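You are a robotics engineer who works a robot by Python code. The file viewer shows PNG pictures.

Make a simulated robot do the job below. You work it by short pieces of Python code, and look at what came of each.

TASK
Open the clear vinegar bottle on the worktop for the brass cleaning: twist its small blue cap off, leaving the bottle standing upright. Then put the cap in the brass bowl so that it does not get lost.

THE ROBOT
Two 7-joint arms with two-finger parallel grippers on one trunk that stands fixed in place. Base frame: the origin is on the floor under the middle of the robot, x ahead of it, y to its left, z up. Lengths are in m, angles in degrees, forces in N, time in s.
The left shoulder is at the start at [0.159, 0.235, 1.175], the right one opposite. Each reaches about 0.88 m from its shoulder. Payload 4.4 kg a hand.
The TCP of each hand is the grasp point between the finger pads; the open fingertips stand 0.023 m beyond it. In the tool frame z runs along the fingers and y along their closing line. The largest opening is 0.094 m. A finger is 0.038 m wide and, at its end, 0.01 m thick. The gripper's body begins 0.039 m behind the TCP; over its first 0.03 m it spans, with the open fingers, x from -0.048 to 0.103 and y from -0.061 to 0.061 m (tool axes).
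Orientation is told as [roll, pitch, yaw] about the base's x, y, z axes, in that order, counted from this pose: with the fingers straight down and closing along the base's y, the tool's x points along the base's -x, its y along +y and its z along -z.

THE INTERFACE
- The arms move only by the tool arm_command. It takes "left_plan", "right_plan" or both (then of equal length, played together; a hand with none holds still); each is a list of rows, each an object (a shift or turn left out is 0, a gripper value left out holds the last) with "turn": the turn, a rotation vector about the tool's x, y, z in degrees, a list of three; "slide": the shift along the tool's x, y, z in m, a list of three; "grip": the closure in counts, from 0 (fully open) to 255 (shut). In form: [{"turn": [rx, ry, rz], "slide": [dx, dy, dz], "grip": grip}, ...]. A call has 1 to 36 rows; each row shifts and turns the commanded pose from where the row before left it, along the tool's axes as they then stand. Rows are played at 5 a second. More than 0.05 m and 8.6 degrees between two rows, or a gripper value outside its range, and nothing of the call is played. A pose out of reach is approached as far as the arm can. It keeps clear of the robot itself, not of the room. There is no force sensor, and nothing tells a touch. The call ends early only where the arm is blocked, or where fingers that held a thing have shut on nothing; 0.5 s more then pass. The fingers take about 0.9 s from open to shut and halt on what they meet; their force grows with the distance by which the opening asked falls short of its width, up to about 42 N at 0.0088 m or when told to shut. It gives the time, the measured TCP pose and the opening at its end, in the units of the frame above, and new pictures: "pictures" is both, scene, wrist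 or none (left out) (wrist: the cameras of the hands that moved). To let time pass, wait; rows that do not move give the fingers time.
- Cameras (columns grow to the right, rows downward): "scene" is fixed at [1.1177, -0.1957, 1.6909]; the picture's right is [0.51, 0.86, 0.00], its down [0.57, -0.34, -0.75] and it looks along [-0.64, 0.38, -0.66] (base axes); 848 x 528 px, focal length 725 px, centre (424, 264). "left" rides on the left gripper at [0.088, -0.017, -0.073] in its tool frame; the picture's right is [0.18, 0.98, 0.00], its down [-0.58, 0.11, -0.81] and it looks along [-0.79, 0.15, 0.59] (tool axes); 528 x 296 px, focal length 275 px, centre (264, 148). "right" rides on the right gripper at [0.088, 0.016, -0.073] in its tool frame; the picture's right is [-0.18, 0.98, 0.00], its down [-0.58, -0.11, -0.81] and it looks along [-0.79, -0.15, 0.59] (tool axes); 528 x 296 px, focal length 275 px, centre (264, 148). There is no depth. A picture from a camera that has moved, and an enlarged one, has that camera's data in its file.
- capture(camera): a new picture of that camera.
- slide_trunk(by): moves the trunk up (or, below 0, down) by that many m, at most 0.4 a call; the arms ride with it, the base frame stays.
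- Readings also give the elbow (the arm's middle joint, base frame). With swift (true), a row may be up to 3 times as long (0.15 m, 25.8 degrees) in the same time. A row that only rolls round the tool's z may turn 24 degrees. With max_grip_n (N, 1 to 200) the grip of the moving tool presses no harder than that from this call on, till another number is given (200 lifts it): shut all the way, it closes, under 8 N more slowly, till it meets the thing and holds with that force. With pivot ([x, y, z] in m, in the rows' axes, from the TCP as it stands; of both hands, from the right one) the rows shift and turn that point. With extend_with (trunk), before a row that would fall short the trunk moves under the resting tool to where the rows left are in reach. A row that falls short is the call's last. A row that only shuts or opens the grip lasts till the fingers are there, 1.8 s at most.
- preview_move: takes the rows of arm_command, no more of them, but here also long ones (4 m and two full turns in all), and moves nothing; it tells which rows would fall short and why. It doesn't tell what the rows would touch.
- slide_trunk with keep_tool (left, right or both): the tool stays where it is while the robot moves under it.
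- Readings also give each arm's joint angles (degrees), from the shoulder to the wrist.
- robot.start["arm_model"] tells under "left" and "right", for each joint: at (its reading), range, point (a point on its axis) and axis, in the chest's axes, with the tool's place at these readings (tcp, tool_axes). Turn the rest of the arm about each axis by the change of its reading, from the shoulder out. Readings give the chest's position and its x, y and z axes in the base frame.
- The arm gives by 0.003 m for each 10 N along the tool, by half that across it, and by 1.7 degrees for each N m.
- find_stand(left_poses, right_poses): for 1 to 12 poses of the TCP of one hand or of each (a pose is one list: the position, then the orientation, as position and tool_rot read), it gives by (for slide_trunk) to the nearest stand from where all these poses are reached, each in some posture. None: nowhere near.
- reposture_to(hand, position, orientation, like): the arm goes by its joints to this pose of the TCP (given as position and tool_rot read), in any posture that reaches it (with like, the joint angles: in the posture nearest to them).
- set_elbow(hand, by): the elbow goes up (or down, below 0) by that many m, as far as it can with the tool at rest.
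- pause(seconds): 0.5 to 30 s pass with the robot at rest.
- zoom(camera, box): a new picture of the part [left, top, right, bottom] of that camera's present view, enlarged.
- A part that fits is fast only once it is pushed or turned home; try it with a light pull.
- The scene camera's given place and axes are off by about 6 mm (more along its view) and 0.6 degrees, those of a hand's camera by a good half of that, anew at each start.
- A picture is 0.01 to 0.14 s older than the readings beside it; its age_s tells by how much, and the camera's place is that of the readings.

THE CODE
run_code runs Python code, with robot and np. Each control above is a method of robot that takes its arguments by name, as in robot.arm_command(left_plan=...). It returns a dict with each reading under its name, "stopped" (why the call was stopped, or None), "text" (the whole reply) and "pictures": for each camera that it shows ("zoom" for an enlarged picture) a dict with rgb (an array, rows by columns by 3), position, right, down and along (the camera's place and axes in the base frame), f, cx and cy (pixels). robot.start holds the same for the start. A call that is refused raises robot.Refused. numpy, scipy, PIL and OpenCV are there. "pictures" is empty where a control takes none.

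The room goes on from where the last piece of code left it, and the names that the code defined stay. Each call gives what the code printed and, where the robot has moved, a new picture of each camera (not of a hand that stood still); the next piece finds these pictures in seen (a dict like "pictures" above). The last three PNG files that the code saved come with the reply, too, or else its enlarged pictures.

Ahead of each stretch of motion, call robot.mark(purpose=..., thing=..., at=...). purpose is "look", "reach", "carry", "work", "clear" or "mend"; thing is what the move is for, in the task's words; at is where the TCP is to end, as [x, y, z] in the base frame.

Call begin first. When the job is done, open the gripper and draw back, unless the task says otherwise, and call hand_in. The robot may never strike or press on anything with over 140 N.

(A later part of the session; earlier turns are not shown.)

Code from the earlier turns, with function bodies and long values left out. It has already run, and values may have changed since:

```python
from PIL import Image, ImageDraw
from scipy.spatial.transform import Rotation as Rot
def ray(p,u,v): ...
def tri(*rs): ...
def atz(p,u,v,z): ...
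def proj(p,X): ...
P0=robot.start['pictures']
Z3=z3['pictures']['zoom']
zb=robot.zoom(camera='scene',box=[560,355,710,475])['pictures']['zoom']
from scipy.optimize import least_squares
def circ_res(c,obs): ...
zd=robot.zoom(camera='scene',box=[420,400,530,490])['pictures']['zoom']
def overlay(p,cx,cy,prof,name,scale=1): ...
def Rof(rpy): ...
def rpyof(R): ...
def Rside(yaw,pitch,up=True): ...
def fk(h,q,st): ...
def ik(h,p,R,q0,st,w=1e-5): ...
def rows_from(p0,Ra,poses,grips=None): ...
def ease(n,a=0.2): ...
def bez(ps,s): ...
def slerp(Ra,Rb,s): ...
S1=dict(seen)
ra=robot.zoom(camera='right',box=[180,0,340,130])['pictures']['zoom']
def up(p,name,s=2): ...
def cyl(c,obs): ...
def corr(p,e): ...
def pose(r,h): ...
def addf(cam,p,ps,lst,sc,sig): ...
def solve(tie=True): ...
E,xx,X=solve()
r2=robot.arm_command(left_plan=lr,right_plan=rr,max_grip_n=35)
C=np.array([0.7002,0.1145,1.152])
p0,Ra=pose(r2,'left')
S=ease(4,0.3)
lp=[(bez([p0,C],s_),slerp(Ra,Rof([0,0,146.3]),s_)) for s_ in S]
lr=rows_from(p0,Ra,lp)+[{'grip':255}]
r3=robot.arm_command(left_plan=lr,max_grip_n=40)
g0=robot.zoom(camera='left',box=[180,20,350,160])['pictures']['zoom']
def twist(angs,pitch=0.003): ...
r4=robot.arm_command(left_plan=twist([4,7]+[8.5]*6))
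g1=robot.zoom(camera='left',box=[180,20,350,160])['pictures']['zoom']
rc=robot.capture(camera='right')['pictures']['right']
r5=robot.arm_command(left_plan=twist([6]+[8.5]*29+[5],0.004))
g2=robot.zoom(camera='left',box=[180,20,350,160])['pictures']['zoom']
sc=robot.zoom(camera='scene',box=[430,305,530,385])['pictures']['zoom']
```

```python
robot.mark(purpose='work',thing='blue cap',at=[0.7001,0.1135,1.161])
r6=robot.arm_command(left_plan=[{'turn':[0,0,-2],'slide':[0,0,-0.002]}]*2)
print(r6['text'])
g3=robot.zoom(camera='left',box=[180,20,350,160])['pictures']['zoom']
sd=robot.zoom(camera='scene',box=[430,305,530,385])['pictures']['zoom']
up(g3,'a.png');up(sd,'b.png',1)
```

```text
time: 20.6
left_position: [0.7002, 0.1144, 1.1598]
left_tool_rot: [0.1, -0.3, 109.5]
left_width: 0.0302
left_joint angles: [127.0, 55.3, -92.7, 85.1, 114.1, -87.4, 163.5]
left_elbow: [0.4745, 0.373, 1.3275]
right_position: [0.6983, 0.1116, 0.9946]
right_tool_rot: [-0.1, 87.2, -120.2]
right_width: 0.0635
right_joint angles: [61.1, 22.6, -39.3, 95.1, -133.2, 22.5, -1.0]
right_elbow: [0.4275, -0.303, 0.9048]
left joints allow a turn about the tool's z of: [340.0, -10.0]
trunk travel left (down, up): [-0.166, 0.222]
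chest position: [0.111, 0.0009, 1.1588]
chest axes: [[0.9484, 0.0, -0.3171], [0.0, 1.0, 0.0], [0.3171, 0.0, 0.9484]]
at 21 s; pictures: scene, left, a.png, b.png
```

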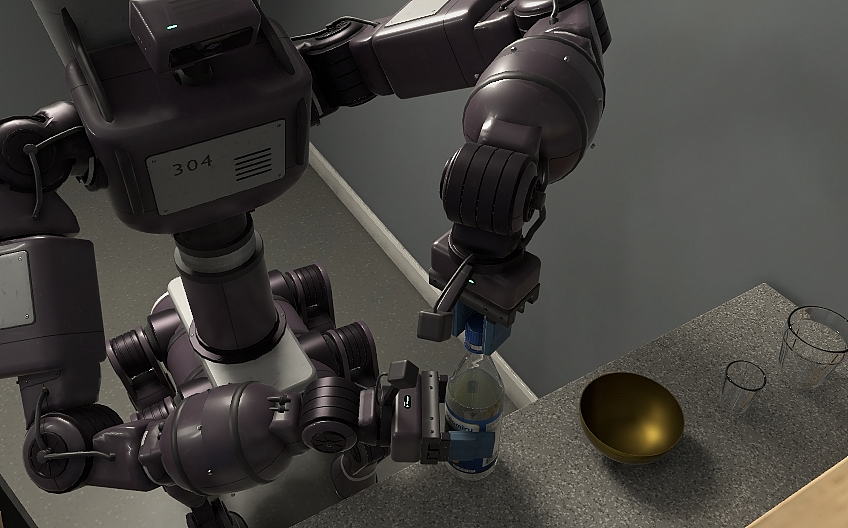

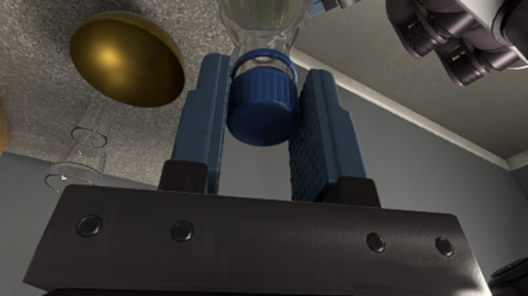

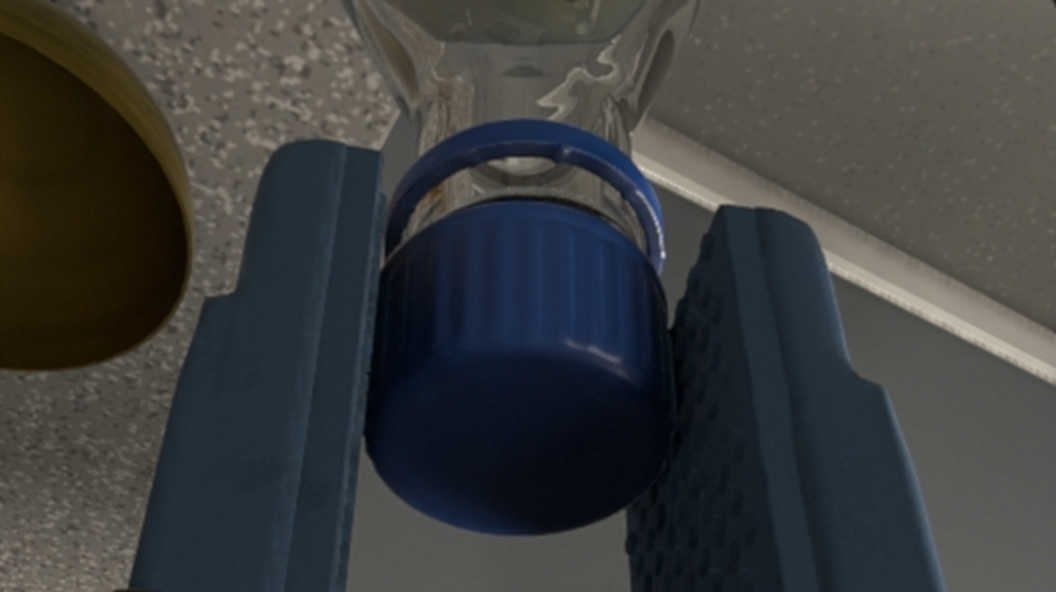

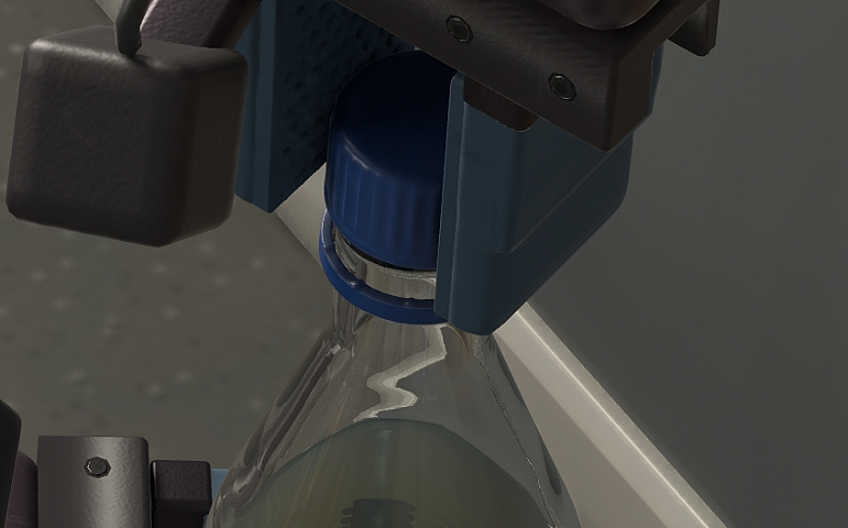

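```python
import cv2
from scipy.ndimage import map_coordinates, gaussian_filter
ld=robot.zoom(camera='left',box=[20,0,210,115])['pictures']['zoom']
se=robot.zoom(camera='scene',box=[520,360,760,528])['pictures']['zoom']
a_=corr(ld,E['left']);b_=corr(se,E['scene']);c_=corr(ra,E['right']);d_=corr(zd,E['scene'])
def patch(p,cx,cy,z,h=0.02):
    g=np.arange(-h,h,0.0007);XX,YY=np.meshgrid(cx+g,cy+g)
    uv=proj(p,np.c_[XX.ravel(),YY.ravel(),np.full(XX.size,z)])
    im=map_coordinates(p['rgb'].mean(2),[uv[:,1]-.5,uv[:,0]-.5],order=1).reshape(XX.shape)
    return (gaussian_filter(im,1)-gaussian_filter(im,7)).astype(np.float32)
for (pa,pb,c) in ((a_,b_,atz(a_,70,110,0.91)),(c_,d_,atz(c_,440,60,0.91))):
    print(c)
    for z in (0.9,0.905,0.91,0.915):
        m=cv2.matchTemplate(patch(pb,c[0],c[1],z,0.03),patch(pa,c[0],c[1],z,0.016),cv2.TM_CCOEFF_NORMED)
        j,i=np.unravel_index(m.argmax(),m.shape);print(z,round(float(m.max()),2),(i-20)*0.7,(j-20)*0.7)
bp=[(0.964,0.0625),(0.95,0.0603),(0.94,0.056),(0.93,0.0495),(0.92,0.039),(0.912,0.024)]
overlay(a_,0.7743,0.2992,bp,'o1.png',2);overlay(corr(zb,E['scene']),0.7743,0.2992,bp,'o2.png');overlay(corr(Z3,E['right']),0.7743,0.2992,bp,'o3.png',2)
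```

```text
[0.8868 0.3623 0.91  ]
0.9 0.93 -4.8999999999999995 -1.4
0.905 0.91 -0.7 0.0
0.91 0.93 2.8 1.4
0.915 0.95 6.3 3.5
[0.8002 0.1545 0.91  ]
0.9 0.1 -10.5 6.3
0.905 0.15 -11.2 2.0999999999999996
0.91 0.22 -4.199999999999999 6.3
0.915 0.14 -11.899999999999999 -2.8
at 21 s; pictures: o1.png, o2.png, o3.png
```

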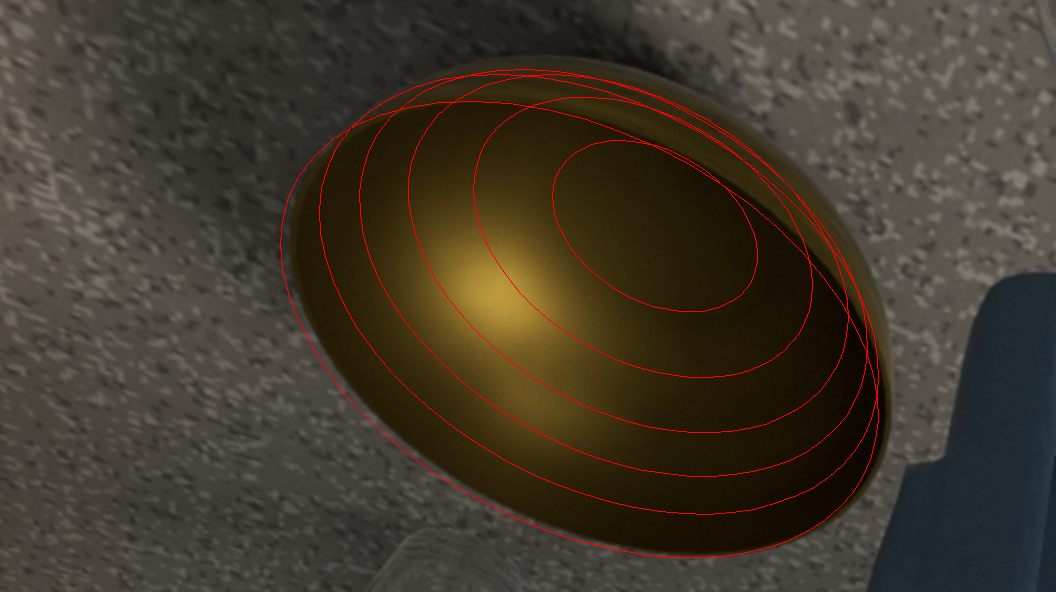

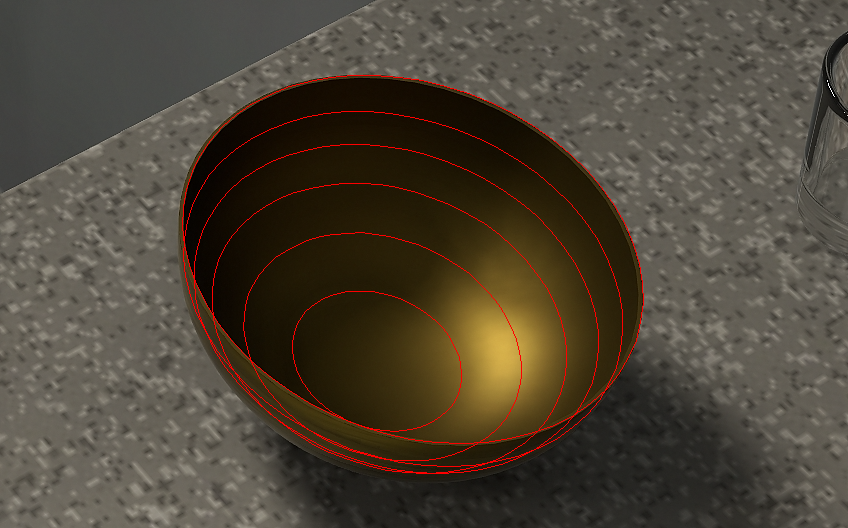

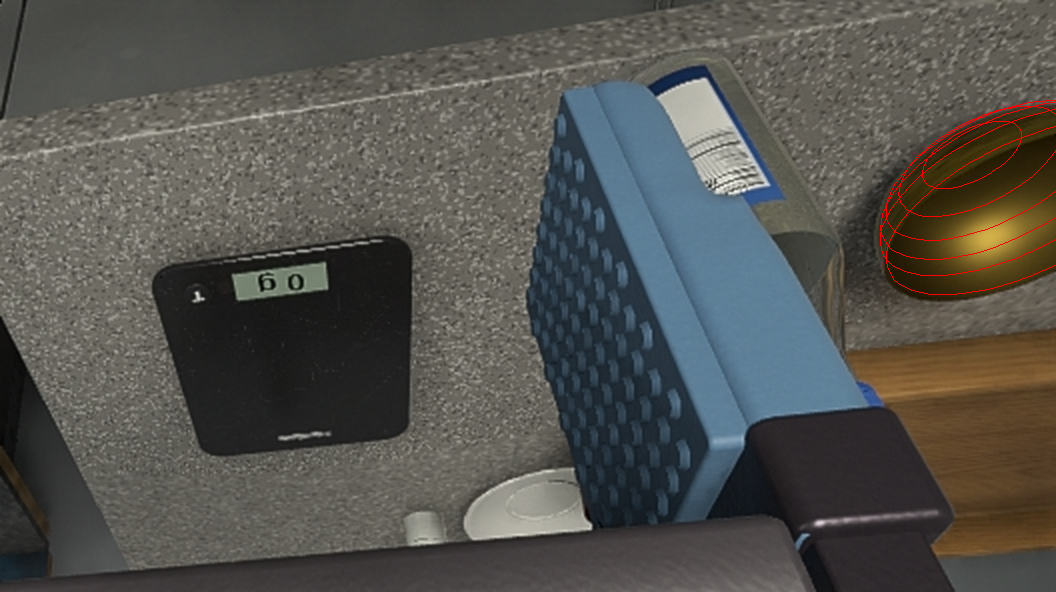

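```python
p0,Ra=pose(r6,'left')
W=np.array([0.7738,0.2992,0.9415]);Rw=Rof([0,0,105])
p1=p0+[0,0,0.027]
lp=[(p0+[0,0,d],Ra) for d in (0.005,0.014,0.027)]
ctrl=[p1,p1+[0,0,0.05],np.r_[W[:2],1.23],np.r_[W[:2],1.10],W]
tt=np.linspace(0,1,400);PP=np.array([bez(ctrl,t) for t in tt]);al=np.r_[0,np.cumsum(np.linalg.norm(np.diff(PP,axis=0),axis=1))]
v=np.array([16,22,28,32,34,34,34,34,32,30,26,22,17,12,8,4.]);S=np.cumsum(v)/v.sum()
lp+=[(bez(ctrl,np.interp(s_*al[-1],al,tt)),slerp(Ra,Rw,s_)) for s_ in S]
print(np.array([p for p,_ in lp]))
lr=rows_from(p0,Ra,lp)
pv=robot.preview_move(left_plan=lr)['text'];print(pv)
assert 'every row' in pv
robot.mark(purpose='carry',thing='blue cap',at=[float(x) for x in W])
r7=robot.arm_command(left_plan=lr)
print(r7['text'])
sf=robot.zoom(camera='scene',box=[420,300,720,490])['pictures']['zoom']
```

```text
[[0.7002 0.1144 1.1648]
 [0.7002 0.1144 1.1738]
 [0.7002 0.1144 1.1868]
 [0.7031 0.1216 1.2013]
 [0.711  0.1415 1.2102]
 [0.7219 0.169  1.2116]
 [0.7342 0.1998 1.2044]
 [0.7461 0.2297 1.1882]
 [0.756  0.2546 1.1642]
 [0.7635 0.2733 1.1342]
 [0.7684 0.2857 1.1007]
 [0.7713 0.2929 1.0676]
 [0.7728 0.2966 1.036 ]
 [0.7734 0.2983 1.0084]
 [0.7737 0.299  0.9851]
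 [0.7738 0.2992 0.967 ]
 [0.7738 0.2992 0.9543]
 [0.7738 0.2992 0.9458]
 [0.7738 0.2992 0.9415]]
every row is in reach
time: 24.6
left_position: [0.7744, 0.2963, 0.9435]
left_tool_rot: [-0.1, 0.2, 104.9]
left_width: 0.0302
left_joint angles: [104.0, 60.2, -96.9, 71.7, 104.7, -71.3, 135.5]
left_elbow: [0.4734, 0.4397, 1.2064]
right_position: [0.6983, 0.1116, 0.9946]
right_tool_rot: [-0.5, 87.2, -120.5]
right_width: 0.0635
right_joint angles: [61.1, 22.6, -39.4, 94.9, -133.1, 22.4, -1.1]
right_elbow: [0.4288, -0.3013, 0.9116]
left joints allow a turn about the tool's z of: [300.0, -40.0]
trunk travel left (down, up): [-0.166, 0.222]
chest position: [0.1123, -0.0013, 1.1592]
chest axes: [[0.9492, 0.0, -0.3148], [0.0, 1.0, 0.0], [0.3148, 0.0, 0.9492]]
at 25 s; pictures: scene, left, 043_zoom.png
```

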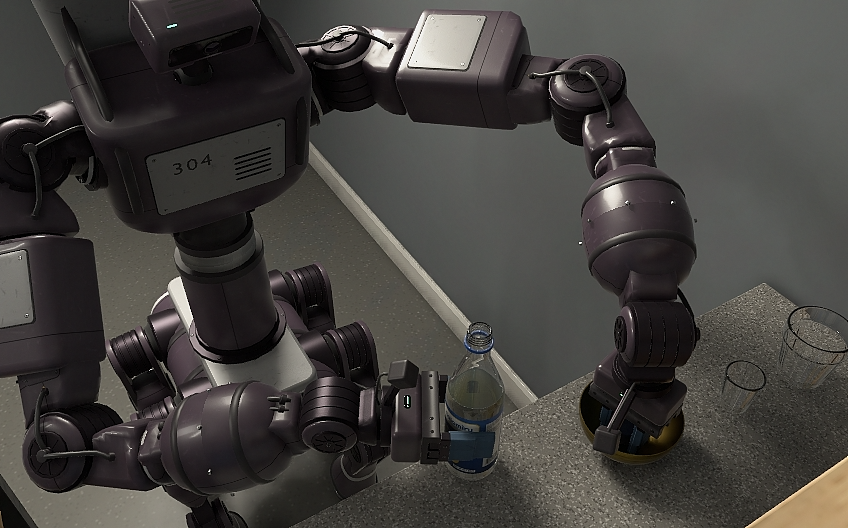

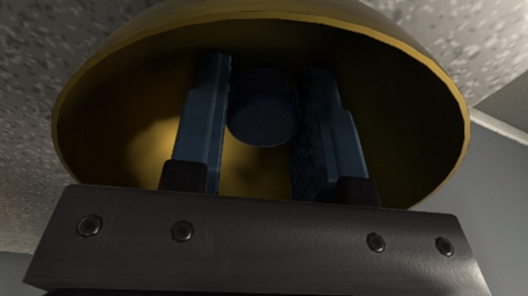

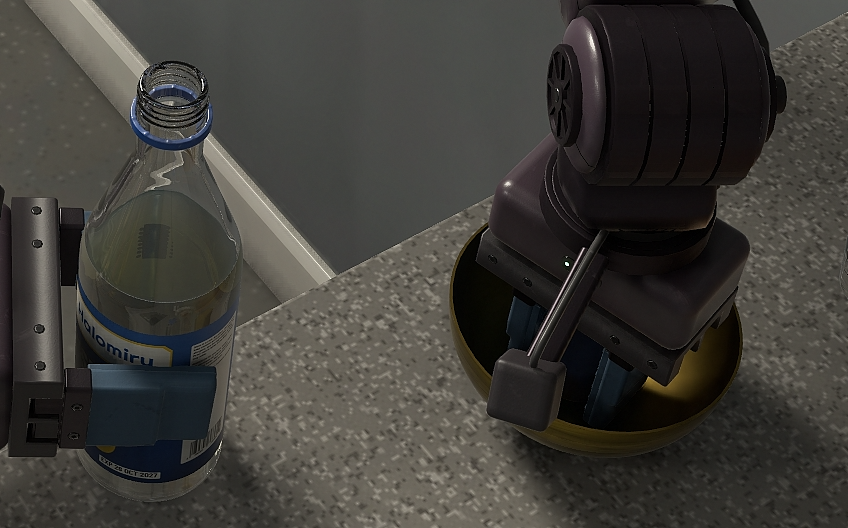

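```python
p0,Ra=pose(r7,'left')
W2=np.array([0.774,0.2985,0.940])
robot.mark(purpose='carry',thing='blue cap',at=[float(x) for x in W2])
r8=robot.arm_command(left_plan=rows_from(p0,Ra,[(W2,Ra)]))
print(r8['left_position'])
pl,Rl=pose(r8,'left');pr,Rr_=pose(r8,'right')
S=ease(10,0.35)
le=pl+[-0.03,0.04,0.20];re=pr-Rr_[:,2]*0.17
lr=[{'grip':150}]+rows_from(pl,Rl,[(bez([pl,pl+[0,0,0.09],pl+[0,0,0.15],le],s_),Rl) for s_ in S])
rr=[{'grip':0}]+rows_from(pr,Rr_,[(bez([pr,re],s_),Rr_) for s_ in S])
pv=robot.preview_move(left_plan=lr,right_plan=rr)['text'];print(pv)
assert 'every row' in pv
robot.mark(purpose='clear',thing='blue cap and vinegar bottle',at=[float(x) for x in le])
r9=robot.arm_command(left_plan=lr,right_plan=rr)
print(r9['text'])
sg=robot.zoom(camera='scene',box=[420,300,720,490])['pictures']['zoom']
sh=robot.zoom(camera='scene',box=[560,355,710,475])['pictures']['zoom']
si=robot.zoom(camera='scene',box=[400,300,560,500])['pictures']['zoom']
```

```text
[0.7745, 0.2972, 0.9424]
every row is in reach
time: 27.8
left_position: [0.7656, 0.3066, 1.0805]
left_tool_rot: [-0.3, 0.2, 104.8]
left_width: 0.039
left_joint angles: [115.1, 66.1, -95.1, 74.1, 108.7, -83.3, 134.7]
left_elbow: [0.4481, 0.4523, 1.2722]
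right_position: [0.6421, 0.0192, 1.0045]
right_tool_rot: [-0.6, 87.4, -120.6]
right_width: 0.0935
right_joint angles: [50.8, 34.2, -34.3, 112.8, -130.7, 25.6, 0.4]
right_elbow: [0.3815, -0.391, 0.8965]
left joints allow a turn about the tool's z of: [300.0, -40.0]
right joints allow a turn about the tool's z of: [160.0, -210.0]
trunk travel left (down, up): [-0.166, 0.222]
chest position: [0.1113, 0.0018, 1.1584]
chest axes: [[0.9486, -0.0003, -0.3164], [0.0001, 1.0, -0.0006], [0.3164, 0.0005, 0.9486]]
stopped in row 9 (right hand): the arm was blocked; the commanded pose is now the measured one
at 28 s; pictures: scene, right, left, 048_zoom.png, 049_zoom.png, 050_zoom.png
```

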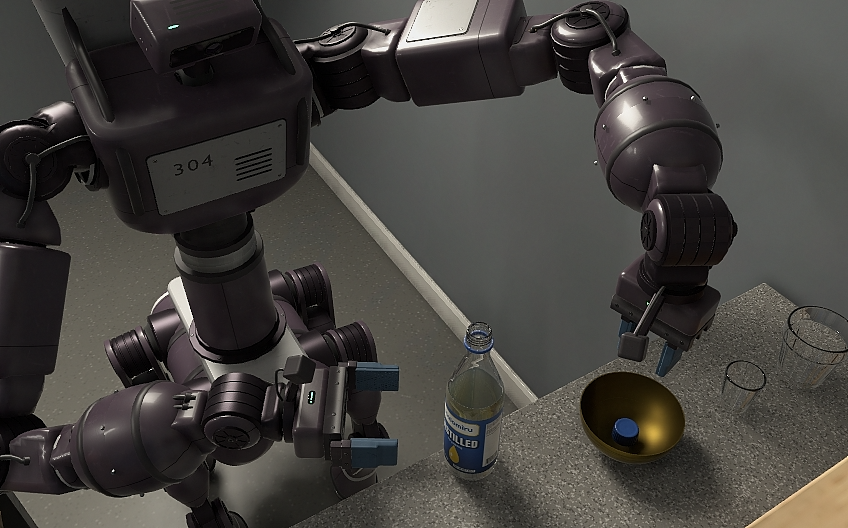

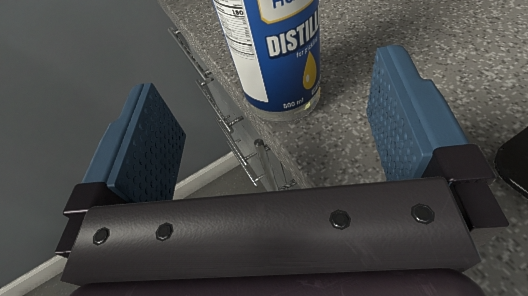

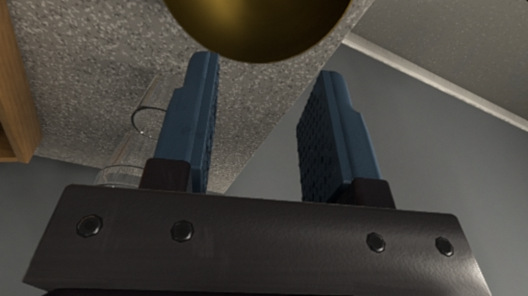

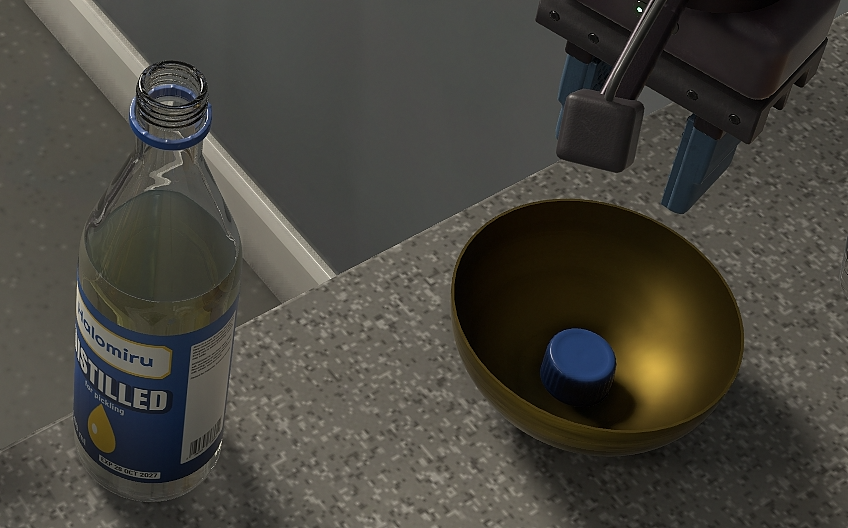

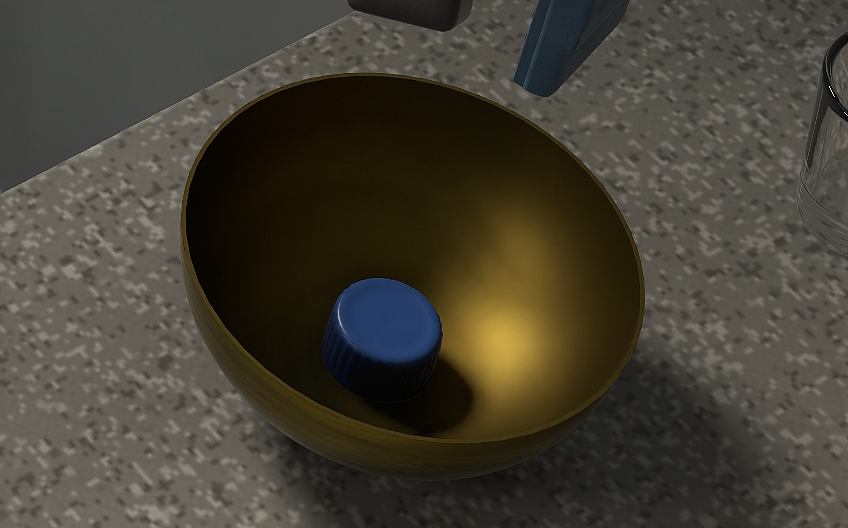

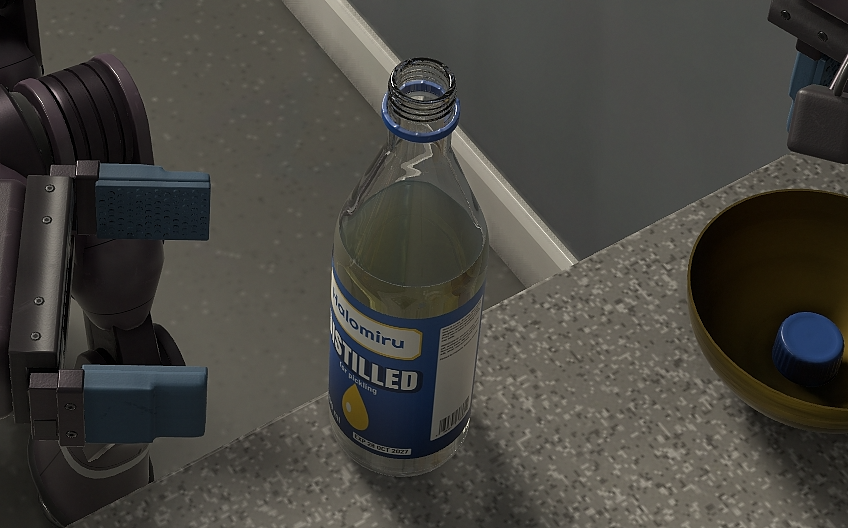

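```python
pr0=corr(P0['right'],E['right']);pl1=corr(S1['left'],E['left'])
print('candlestick base',tri(ray(pr0,46,17),ray(pl1,331.5,174)))
for z in (0.75,0.8,0.85,0.9,0.95):
    print(z,atz(pr0,112,0,z),atz(pr0,217,180,z),atz(pl1,208,184,z),atz(pl1,525,88,z))
sj=robot.zoom(camera='scene',box=[0,380,200,528])['pictures']['zoom']
up(sj,'a.png',1);up(P0['right'],'b.png',2)
q=np.array(r9['right_joint angles'])
for d in (0,0.02,0.04):
    p,R=pose(r9,'right');q,e=ik('right',p-R[:,2]*d,R,q,r9);print(d,fk('right',q,r9)[2][3])
```

```text
candlestick base (array([ 0.5495, -0.5456,  0.8483]), [0.001336202646447662, 0.0013362026464477752])
0.75 [ 0.5792 -0.4634  0.75  ] [ 1.3559 -0.4883  0.75  ] [ 0.0372 -0.5376  0.75  ] [ 1.0949 -0.5423  0.75  ]
0.8 [ 0.561  -0.4327  0.8   ] [ 1.2734 -0.4555  0.8   ] [ 0.1009 -0.4679  0.8   ] [ 1.0627 -0.4722  0.8   ]
0.85 [ 0.5427 -0.4019  0.85  ] [ 1.1908 -0.4227  0.85  ] [ 0.1647 -0.3982  0.85  ] [ 1.0304 -0.4021  0.85  ]
0.9 [ 0.5245 -0.3712  0.9   ] [ 1.1083 -0.3899  0.9   ] [ 0.2284 -0.3285  0.9   ] [ 0.9982 -0.332   0.9   ]
0.95 [ 0.5062 -0.3405  0.95  ] [ 1.0257 -0.3571  0.95  ] [ 0.2921 -0.2588  0.95  ] [ 0.9659 -0.2618  0.95  ]
0 [ 0.3773 -0.3921  0.8972]
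0.02 [ 0.367  -0.4097  0.8993]
0.04 [ 0.3563 -0.4276  0.9029]
at 28 s; pictures: a.png, b.png
```

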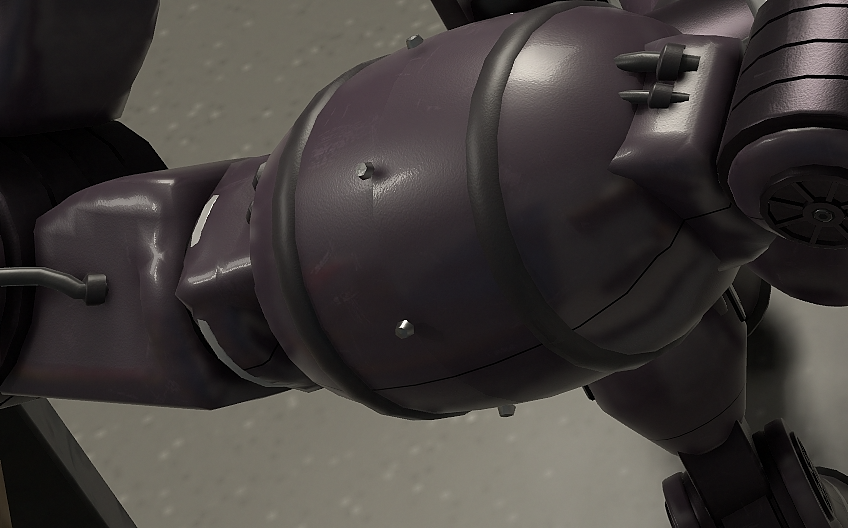

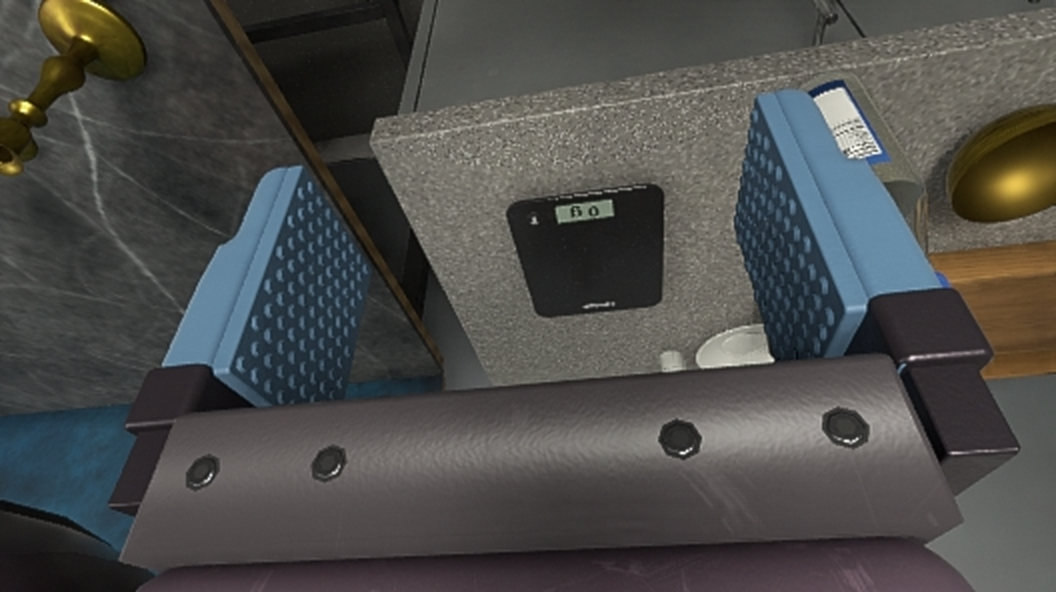

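```python
pl4=dict(g1);pl4.update(f=275.3,cx=264,cy=148);pl4=corr(pl4,E['left'])
print('candlestick',atz(pl4,427,171,0.848),'goblet',atz(pl4,490,181,0.845),'sponge',atz(pl1,315,200,0.85))
pts=np.array([[0.37,-0.42,0.84],[0.37,-0.5,0.84],[0.42,-0.5,0.84],[0.3,-0.5,0.84],[0.42,-0.55,0.84]])
print(proj(pl1,pts),proj(pl4,pts))
p,R=pose(r9,'right');q0=np.array(r9['right_joint angles'])
for dz in (0.03,0.05):
    def f(q):
        pp,RR,pt=fk('right',q,r9);return np.r_[pp-p,0.3*Rot.from_matrix(RR@R.T).as_rotvec(),pt[3][2]-0.897-dz]
    s=least_squares(f,q0);print(dz,fk('right',s.x,r9)[2][3])
im=Image.fromarray(S1['left']['rgb']).crop((190,120,390,215)).resize((1200,570),Image.LANCZOS);im.save('a.png')
```

```text
candlestick [ 0.5553 -0.5379  0.848 ] goblet [ 0.6355 -0.7306  0.845 ] sponge [ 0.4341 -0.7006  0.85  ]
[[263.5696 168.4825]
 [275.2809 179.2335]
 [288.6324 175.4918]
 [257.5192 184.2111]
 [294.9013 181.8418]] [[339.5745 182.0293]
 [357.1456 190.373 ]
 [371.8886 183.8819]
 [338.3349 198.6551]
 [381.957  189.082 ]]
0.03 [ 0.3938 -0.4129  0.927 ]
0.05 [ 0.4039 -0.4235  0.947 ]
at 28 s; pictures: a.png
```

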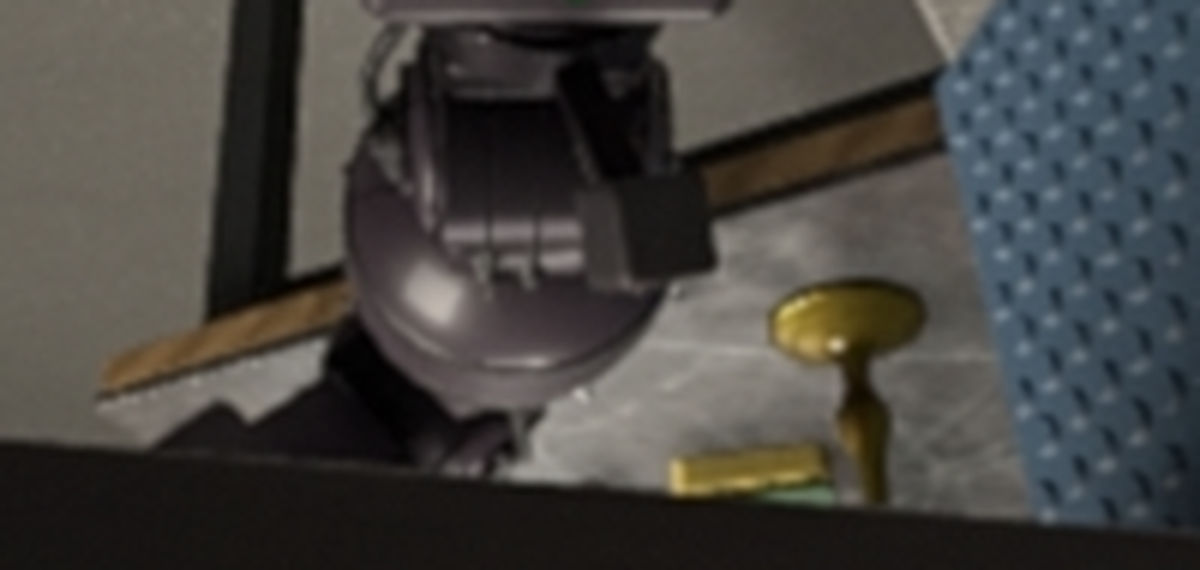

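```python
robot.mark(purpose='mend',thing='right elbow, clear of the side table',at=[float(x) for x in r9['right_position']])
r10=robot.set_elbow(hand='right',by=0.04);print(r10['text'])
pl,Rl=pose(r10,'left');le=pl+[-0.03,0.03,0.06]
robot.mark(purpose='clear',thing='blue cap',at=[float(x) for x in le])
S=ease(5,0.35)
r11=robot.arm_command(left_plan=rows_from(pl,Rl,[(bez([pl,le],s_),Rl) for s_ in S],[0]*5));print(r11['text'])
sg=robot.zoom(camera='scene',box=[420,300,720,490])['pictures']['zoom']
```

```text
time: 28.7
left_position: [0.764, 0.3075, 1.0786]
left_tool_rot: [-0.2, 0.2, 104.8]
left_width: 0.039
left_joint angles: [114.8, 66.0, -95.1, 74.1, 108.7, -83.2, 134.7]
left_elbow: [0.4481, 0.4523, 1.2722]
right_position: [0.6413, 0.019, 1.004]
right_tool_rot: [3.3, 87.4, -116.8]
right_width: 0.0935
right_joint angles: [51.6, 35.7, -36.0, 112.8, -132.3, 24.2, 3.2]
right_elbow: [0.3808, -0.3987, 0.9032]
right hand out of reach, approached as far as the arm can: row 1
trunk travel left (down, up): [-0.166, 0.222]
chest position: [0.1119, 0.0012, 1.1592]
chest axes: [[0.9497, -0.0003, -0.3133], [0.0, 1.0, -0.0011], [0.3133, 0.0011, 0.9497]]
stopped (right hand): the arm was blocked; the commanded pose is now the measured one
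time: 30.7
left_position: [0.7343, 0.338, 1.1396]
left_tool_rot: [-0.1, 0.4, 104.9]
left_width: 0.0934
left_joint angles: [118.6, 72.8, -92.8, 78.5, 109.4, -89.2, 134.1]
left_elbow: [0.4181, 0.4827, 1.2942]
right_position: [0.641, 0.019, 1.0042]
right_tool_rot: [3.3, 87.4, -116.7]
right_width: 0.0935
right_joint angles: [51.7, 35.6, -35.9, 112.9, -132.3, 24.2, 3.2]
right_elbow: [0.3808, -0.3987, 0.9032]
left joints allow a turn about the tool's z of: [300.0, -40.0]
trunk travel left (down, up): [-0.166, 0.222]
chest position: [0.1117, 0.0013, 1.159]
chest axes: [[0.9496, -0.0003, -0.3136], [0.0, 1.0, -0.0011], [0.3136, 0.0011, 0.9496]]
at 31 s; pictures: scene, right, left, 055_zoom.png
```

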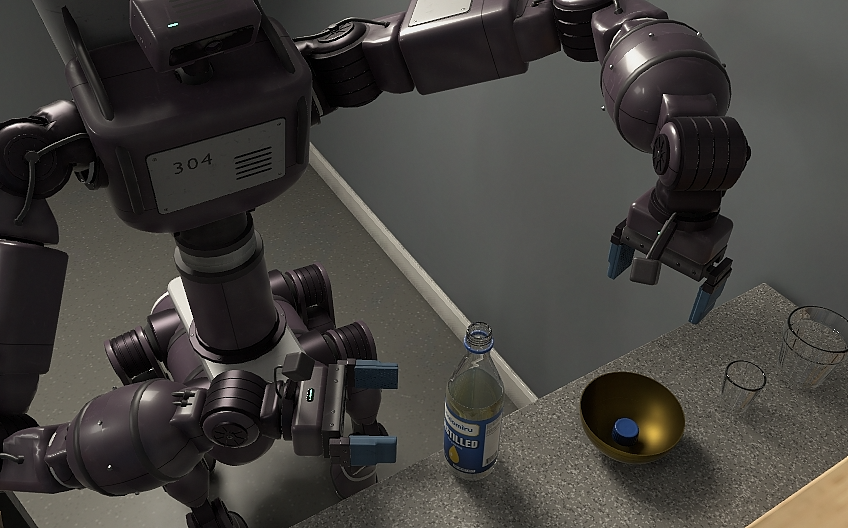

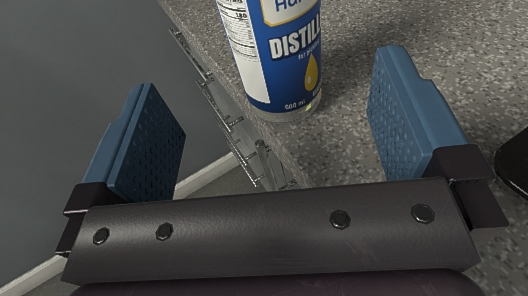

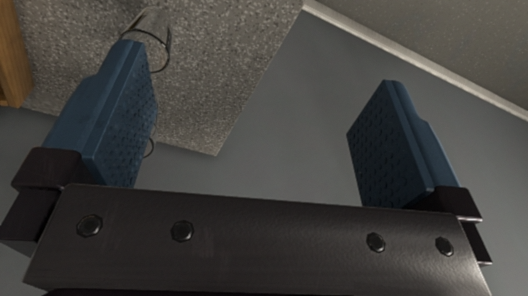

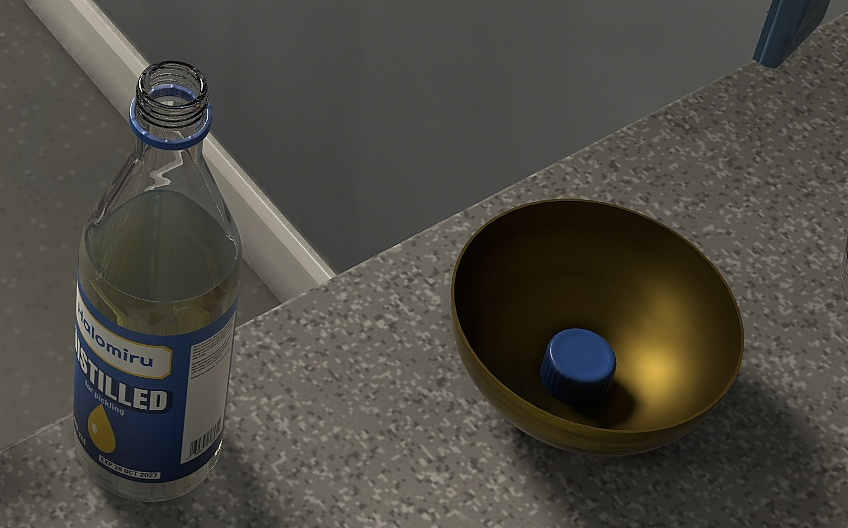

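```python
robot.mark(purpose='mend',thing='right elbow, clear of the side table',at=[0.641,0.019,1.054])
r12=robot.slide_trunk(by=0.05);print(r12['text'])
sg=robot.zoom(camera='scene',box=[420,280,848,500])['pictures']['zoom']
```

```text
time: 31.9
left_position: [0.7361, 0.336, 1.1869]
left_tool_rot: [-0.1, 0.2, 104.7]
left_width: 0.0934
left_joint angles: [89.4, 59.7, -53.3, 67.2, 86.8, -106.4, 131.5]
left_elbow: [0.4265, 0.4556, 1.2506]
right_position: [0.6444, 0.019, 1.0523]
right_tool_rot: [1.4, 87.3, -118.5]
right_width: 0.0935
right_joint angles: [42.1, 24.0, -27.7, 105.0, -118.1, 31.7, -19.5]
right_elbow: [0.3345, -0.3481, 0.9258]
trunk travel left (down, up): [-0.216, 0.172]
chest position: [0.0769, -0.0001, 1.207]
chest axes: [[0.9842, 0.0, -0.1772], [0.0, 1.0, 0.0], [0.1772, 0.0, 0.9842]]
at 32 s; pictures: scene, right, left, 058_zoom.png
```

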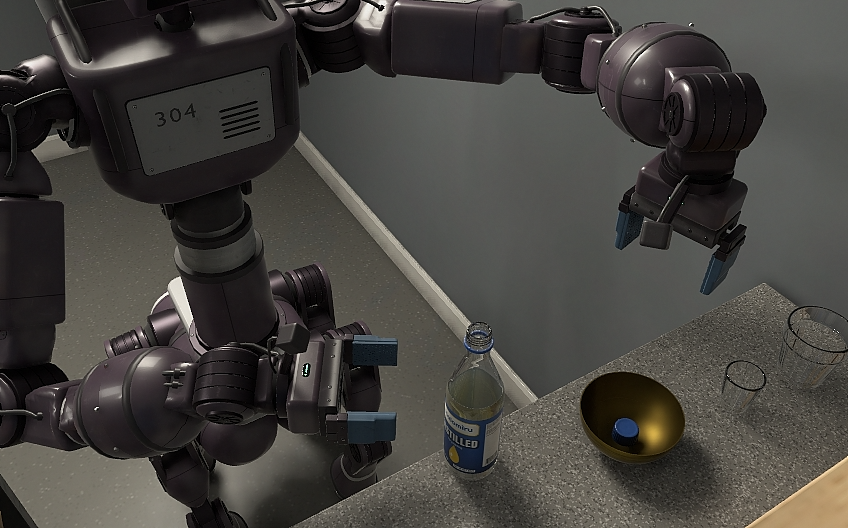

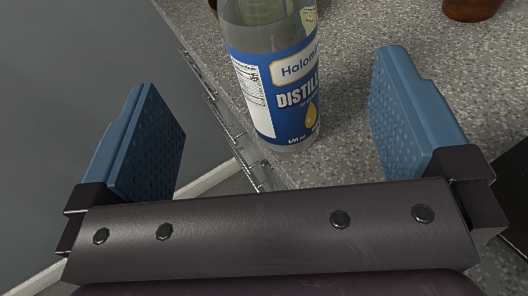

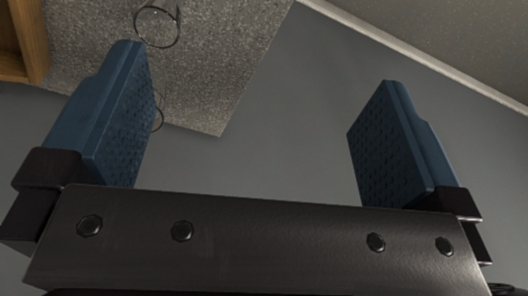

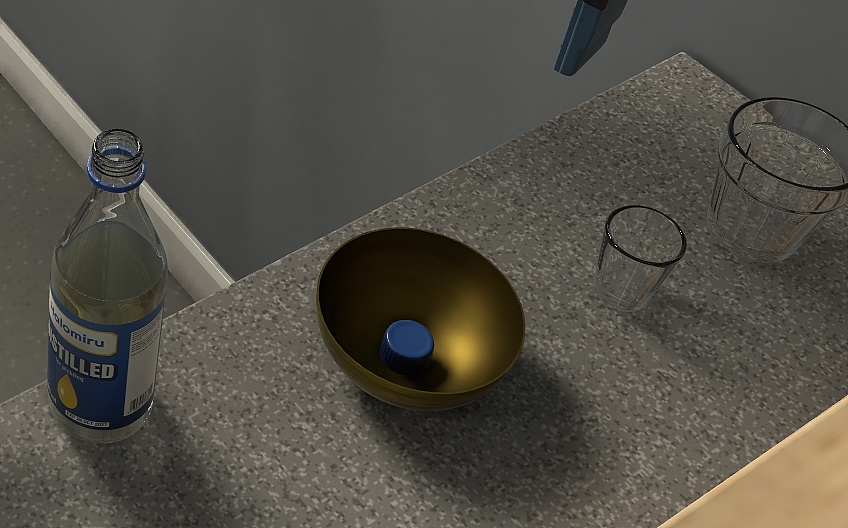

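Request:
hand_in()

```text
Handed in.
```

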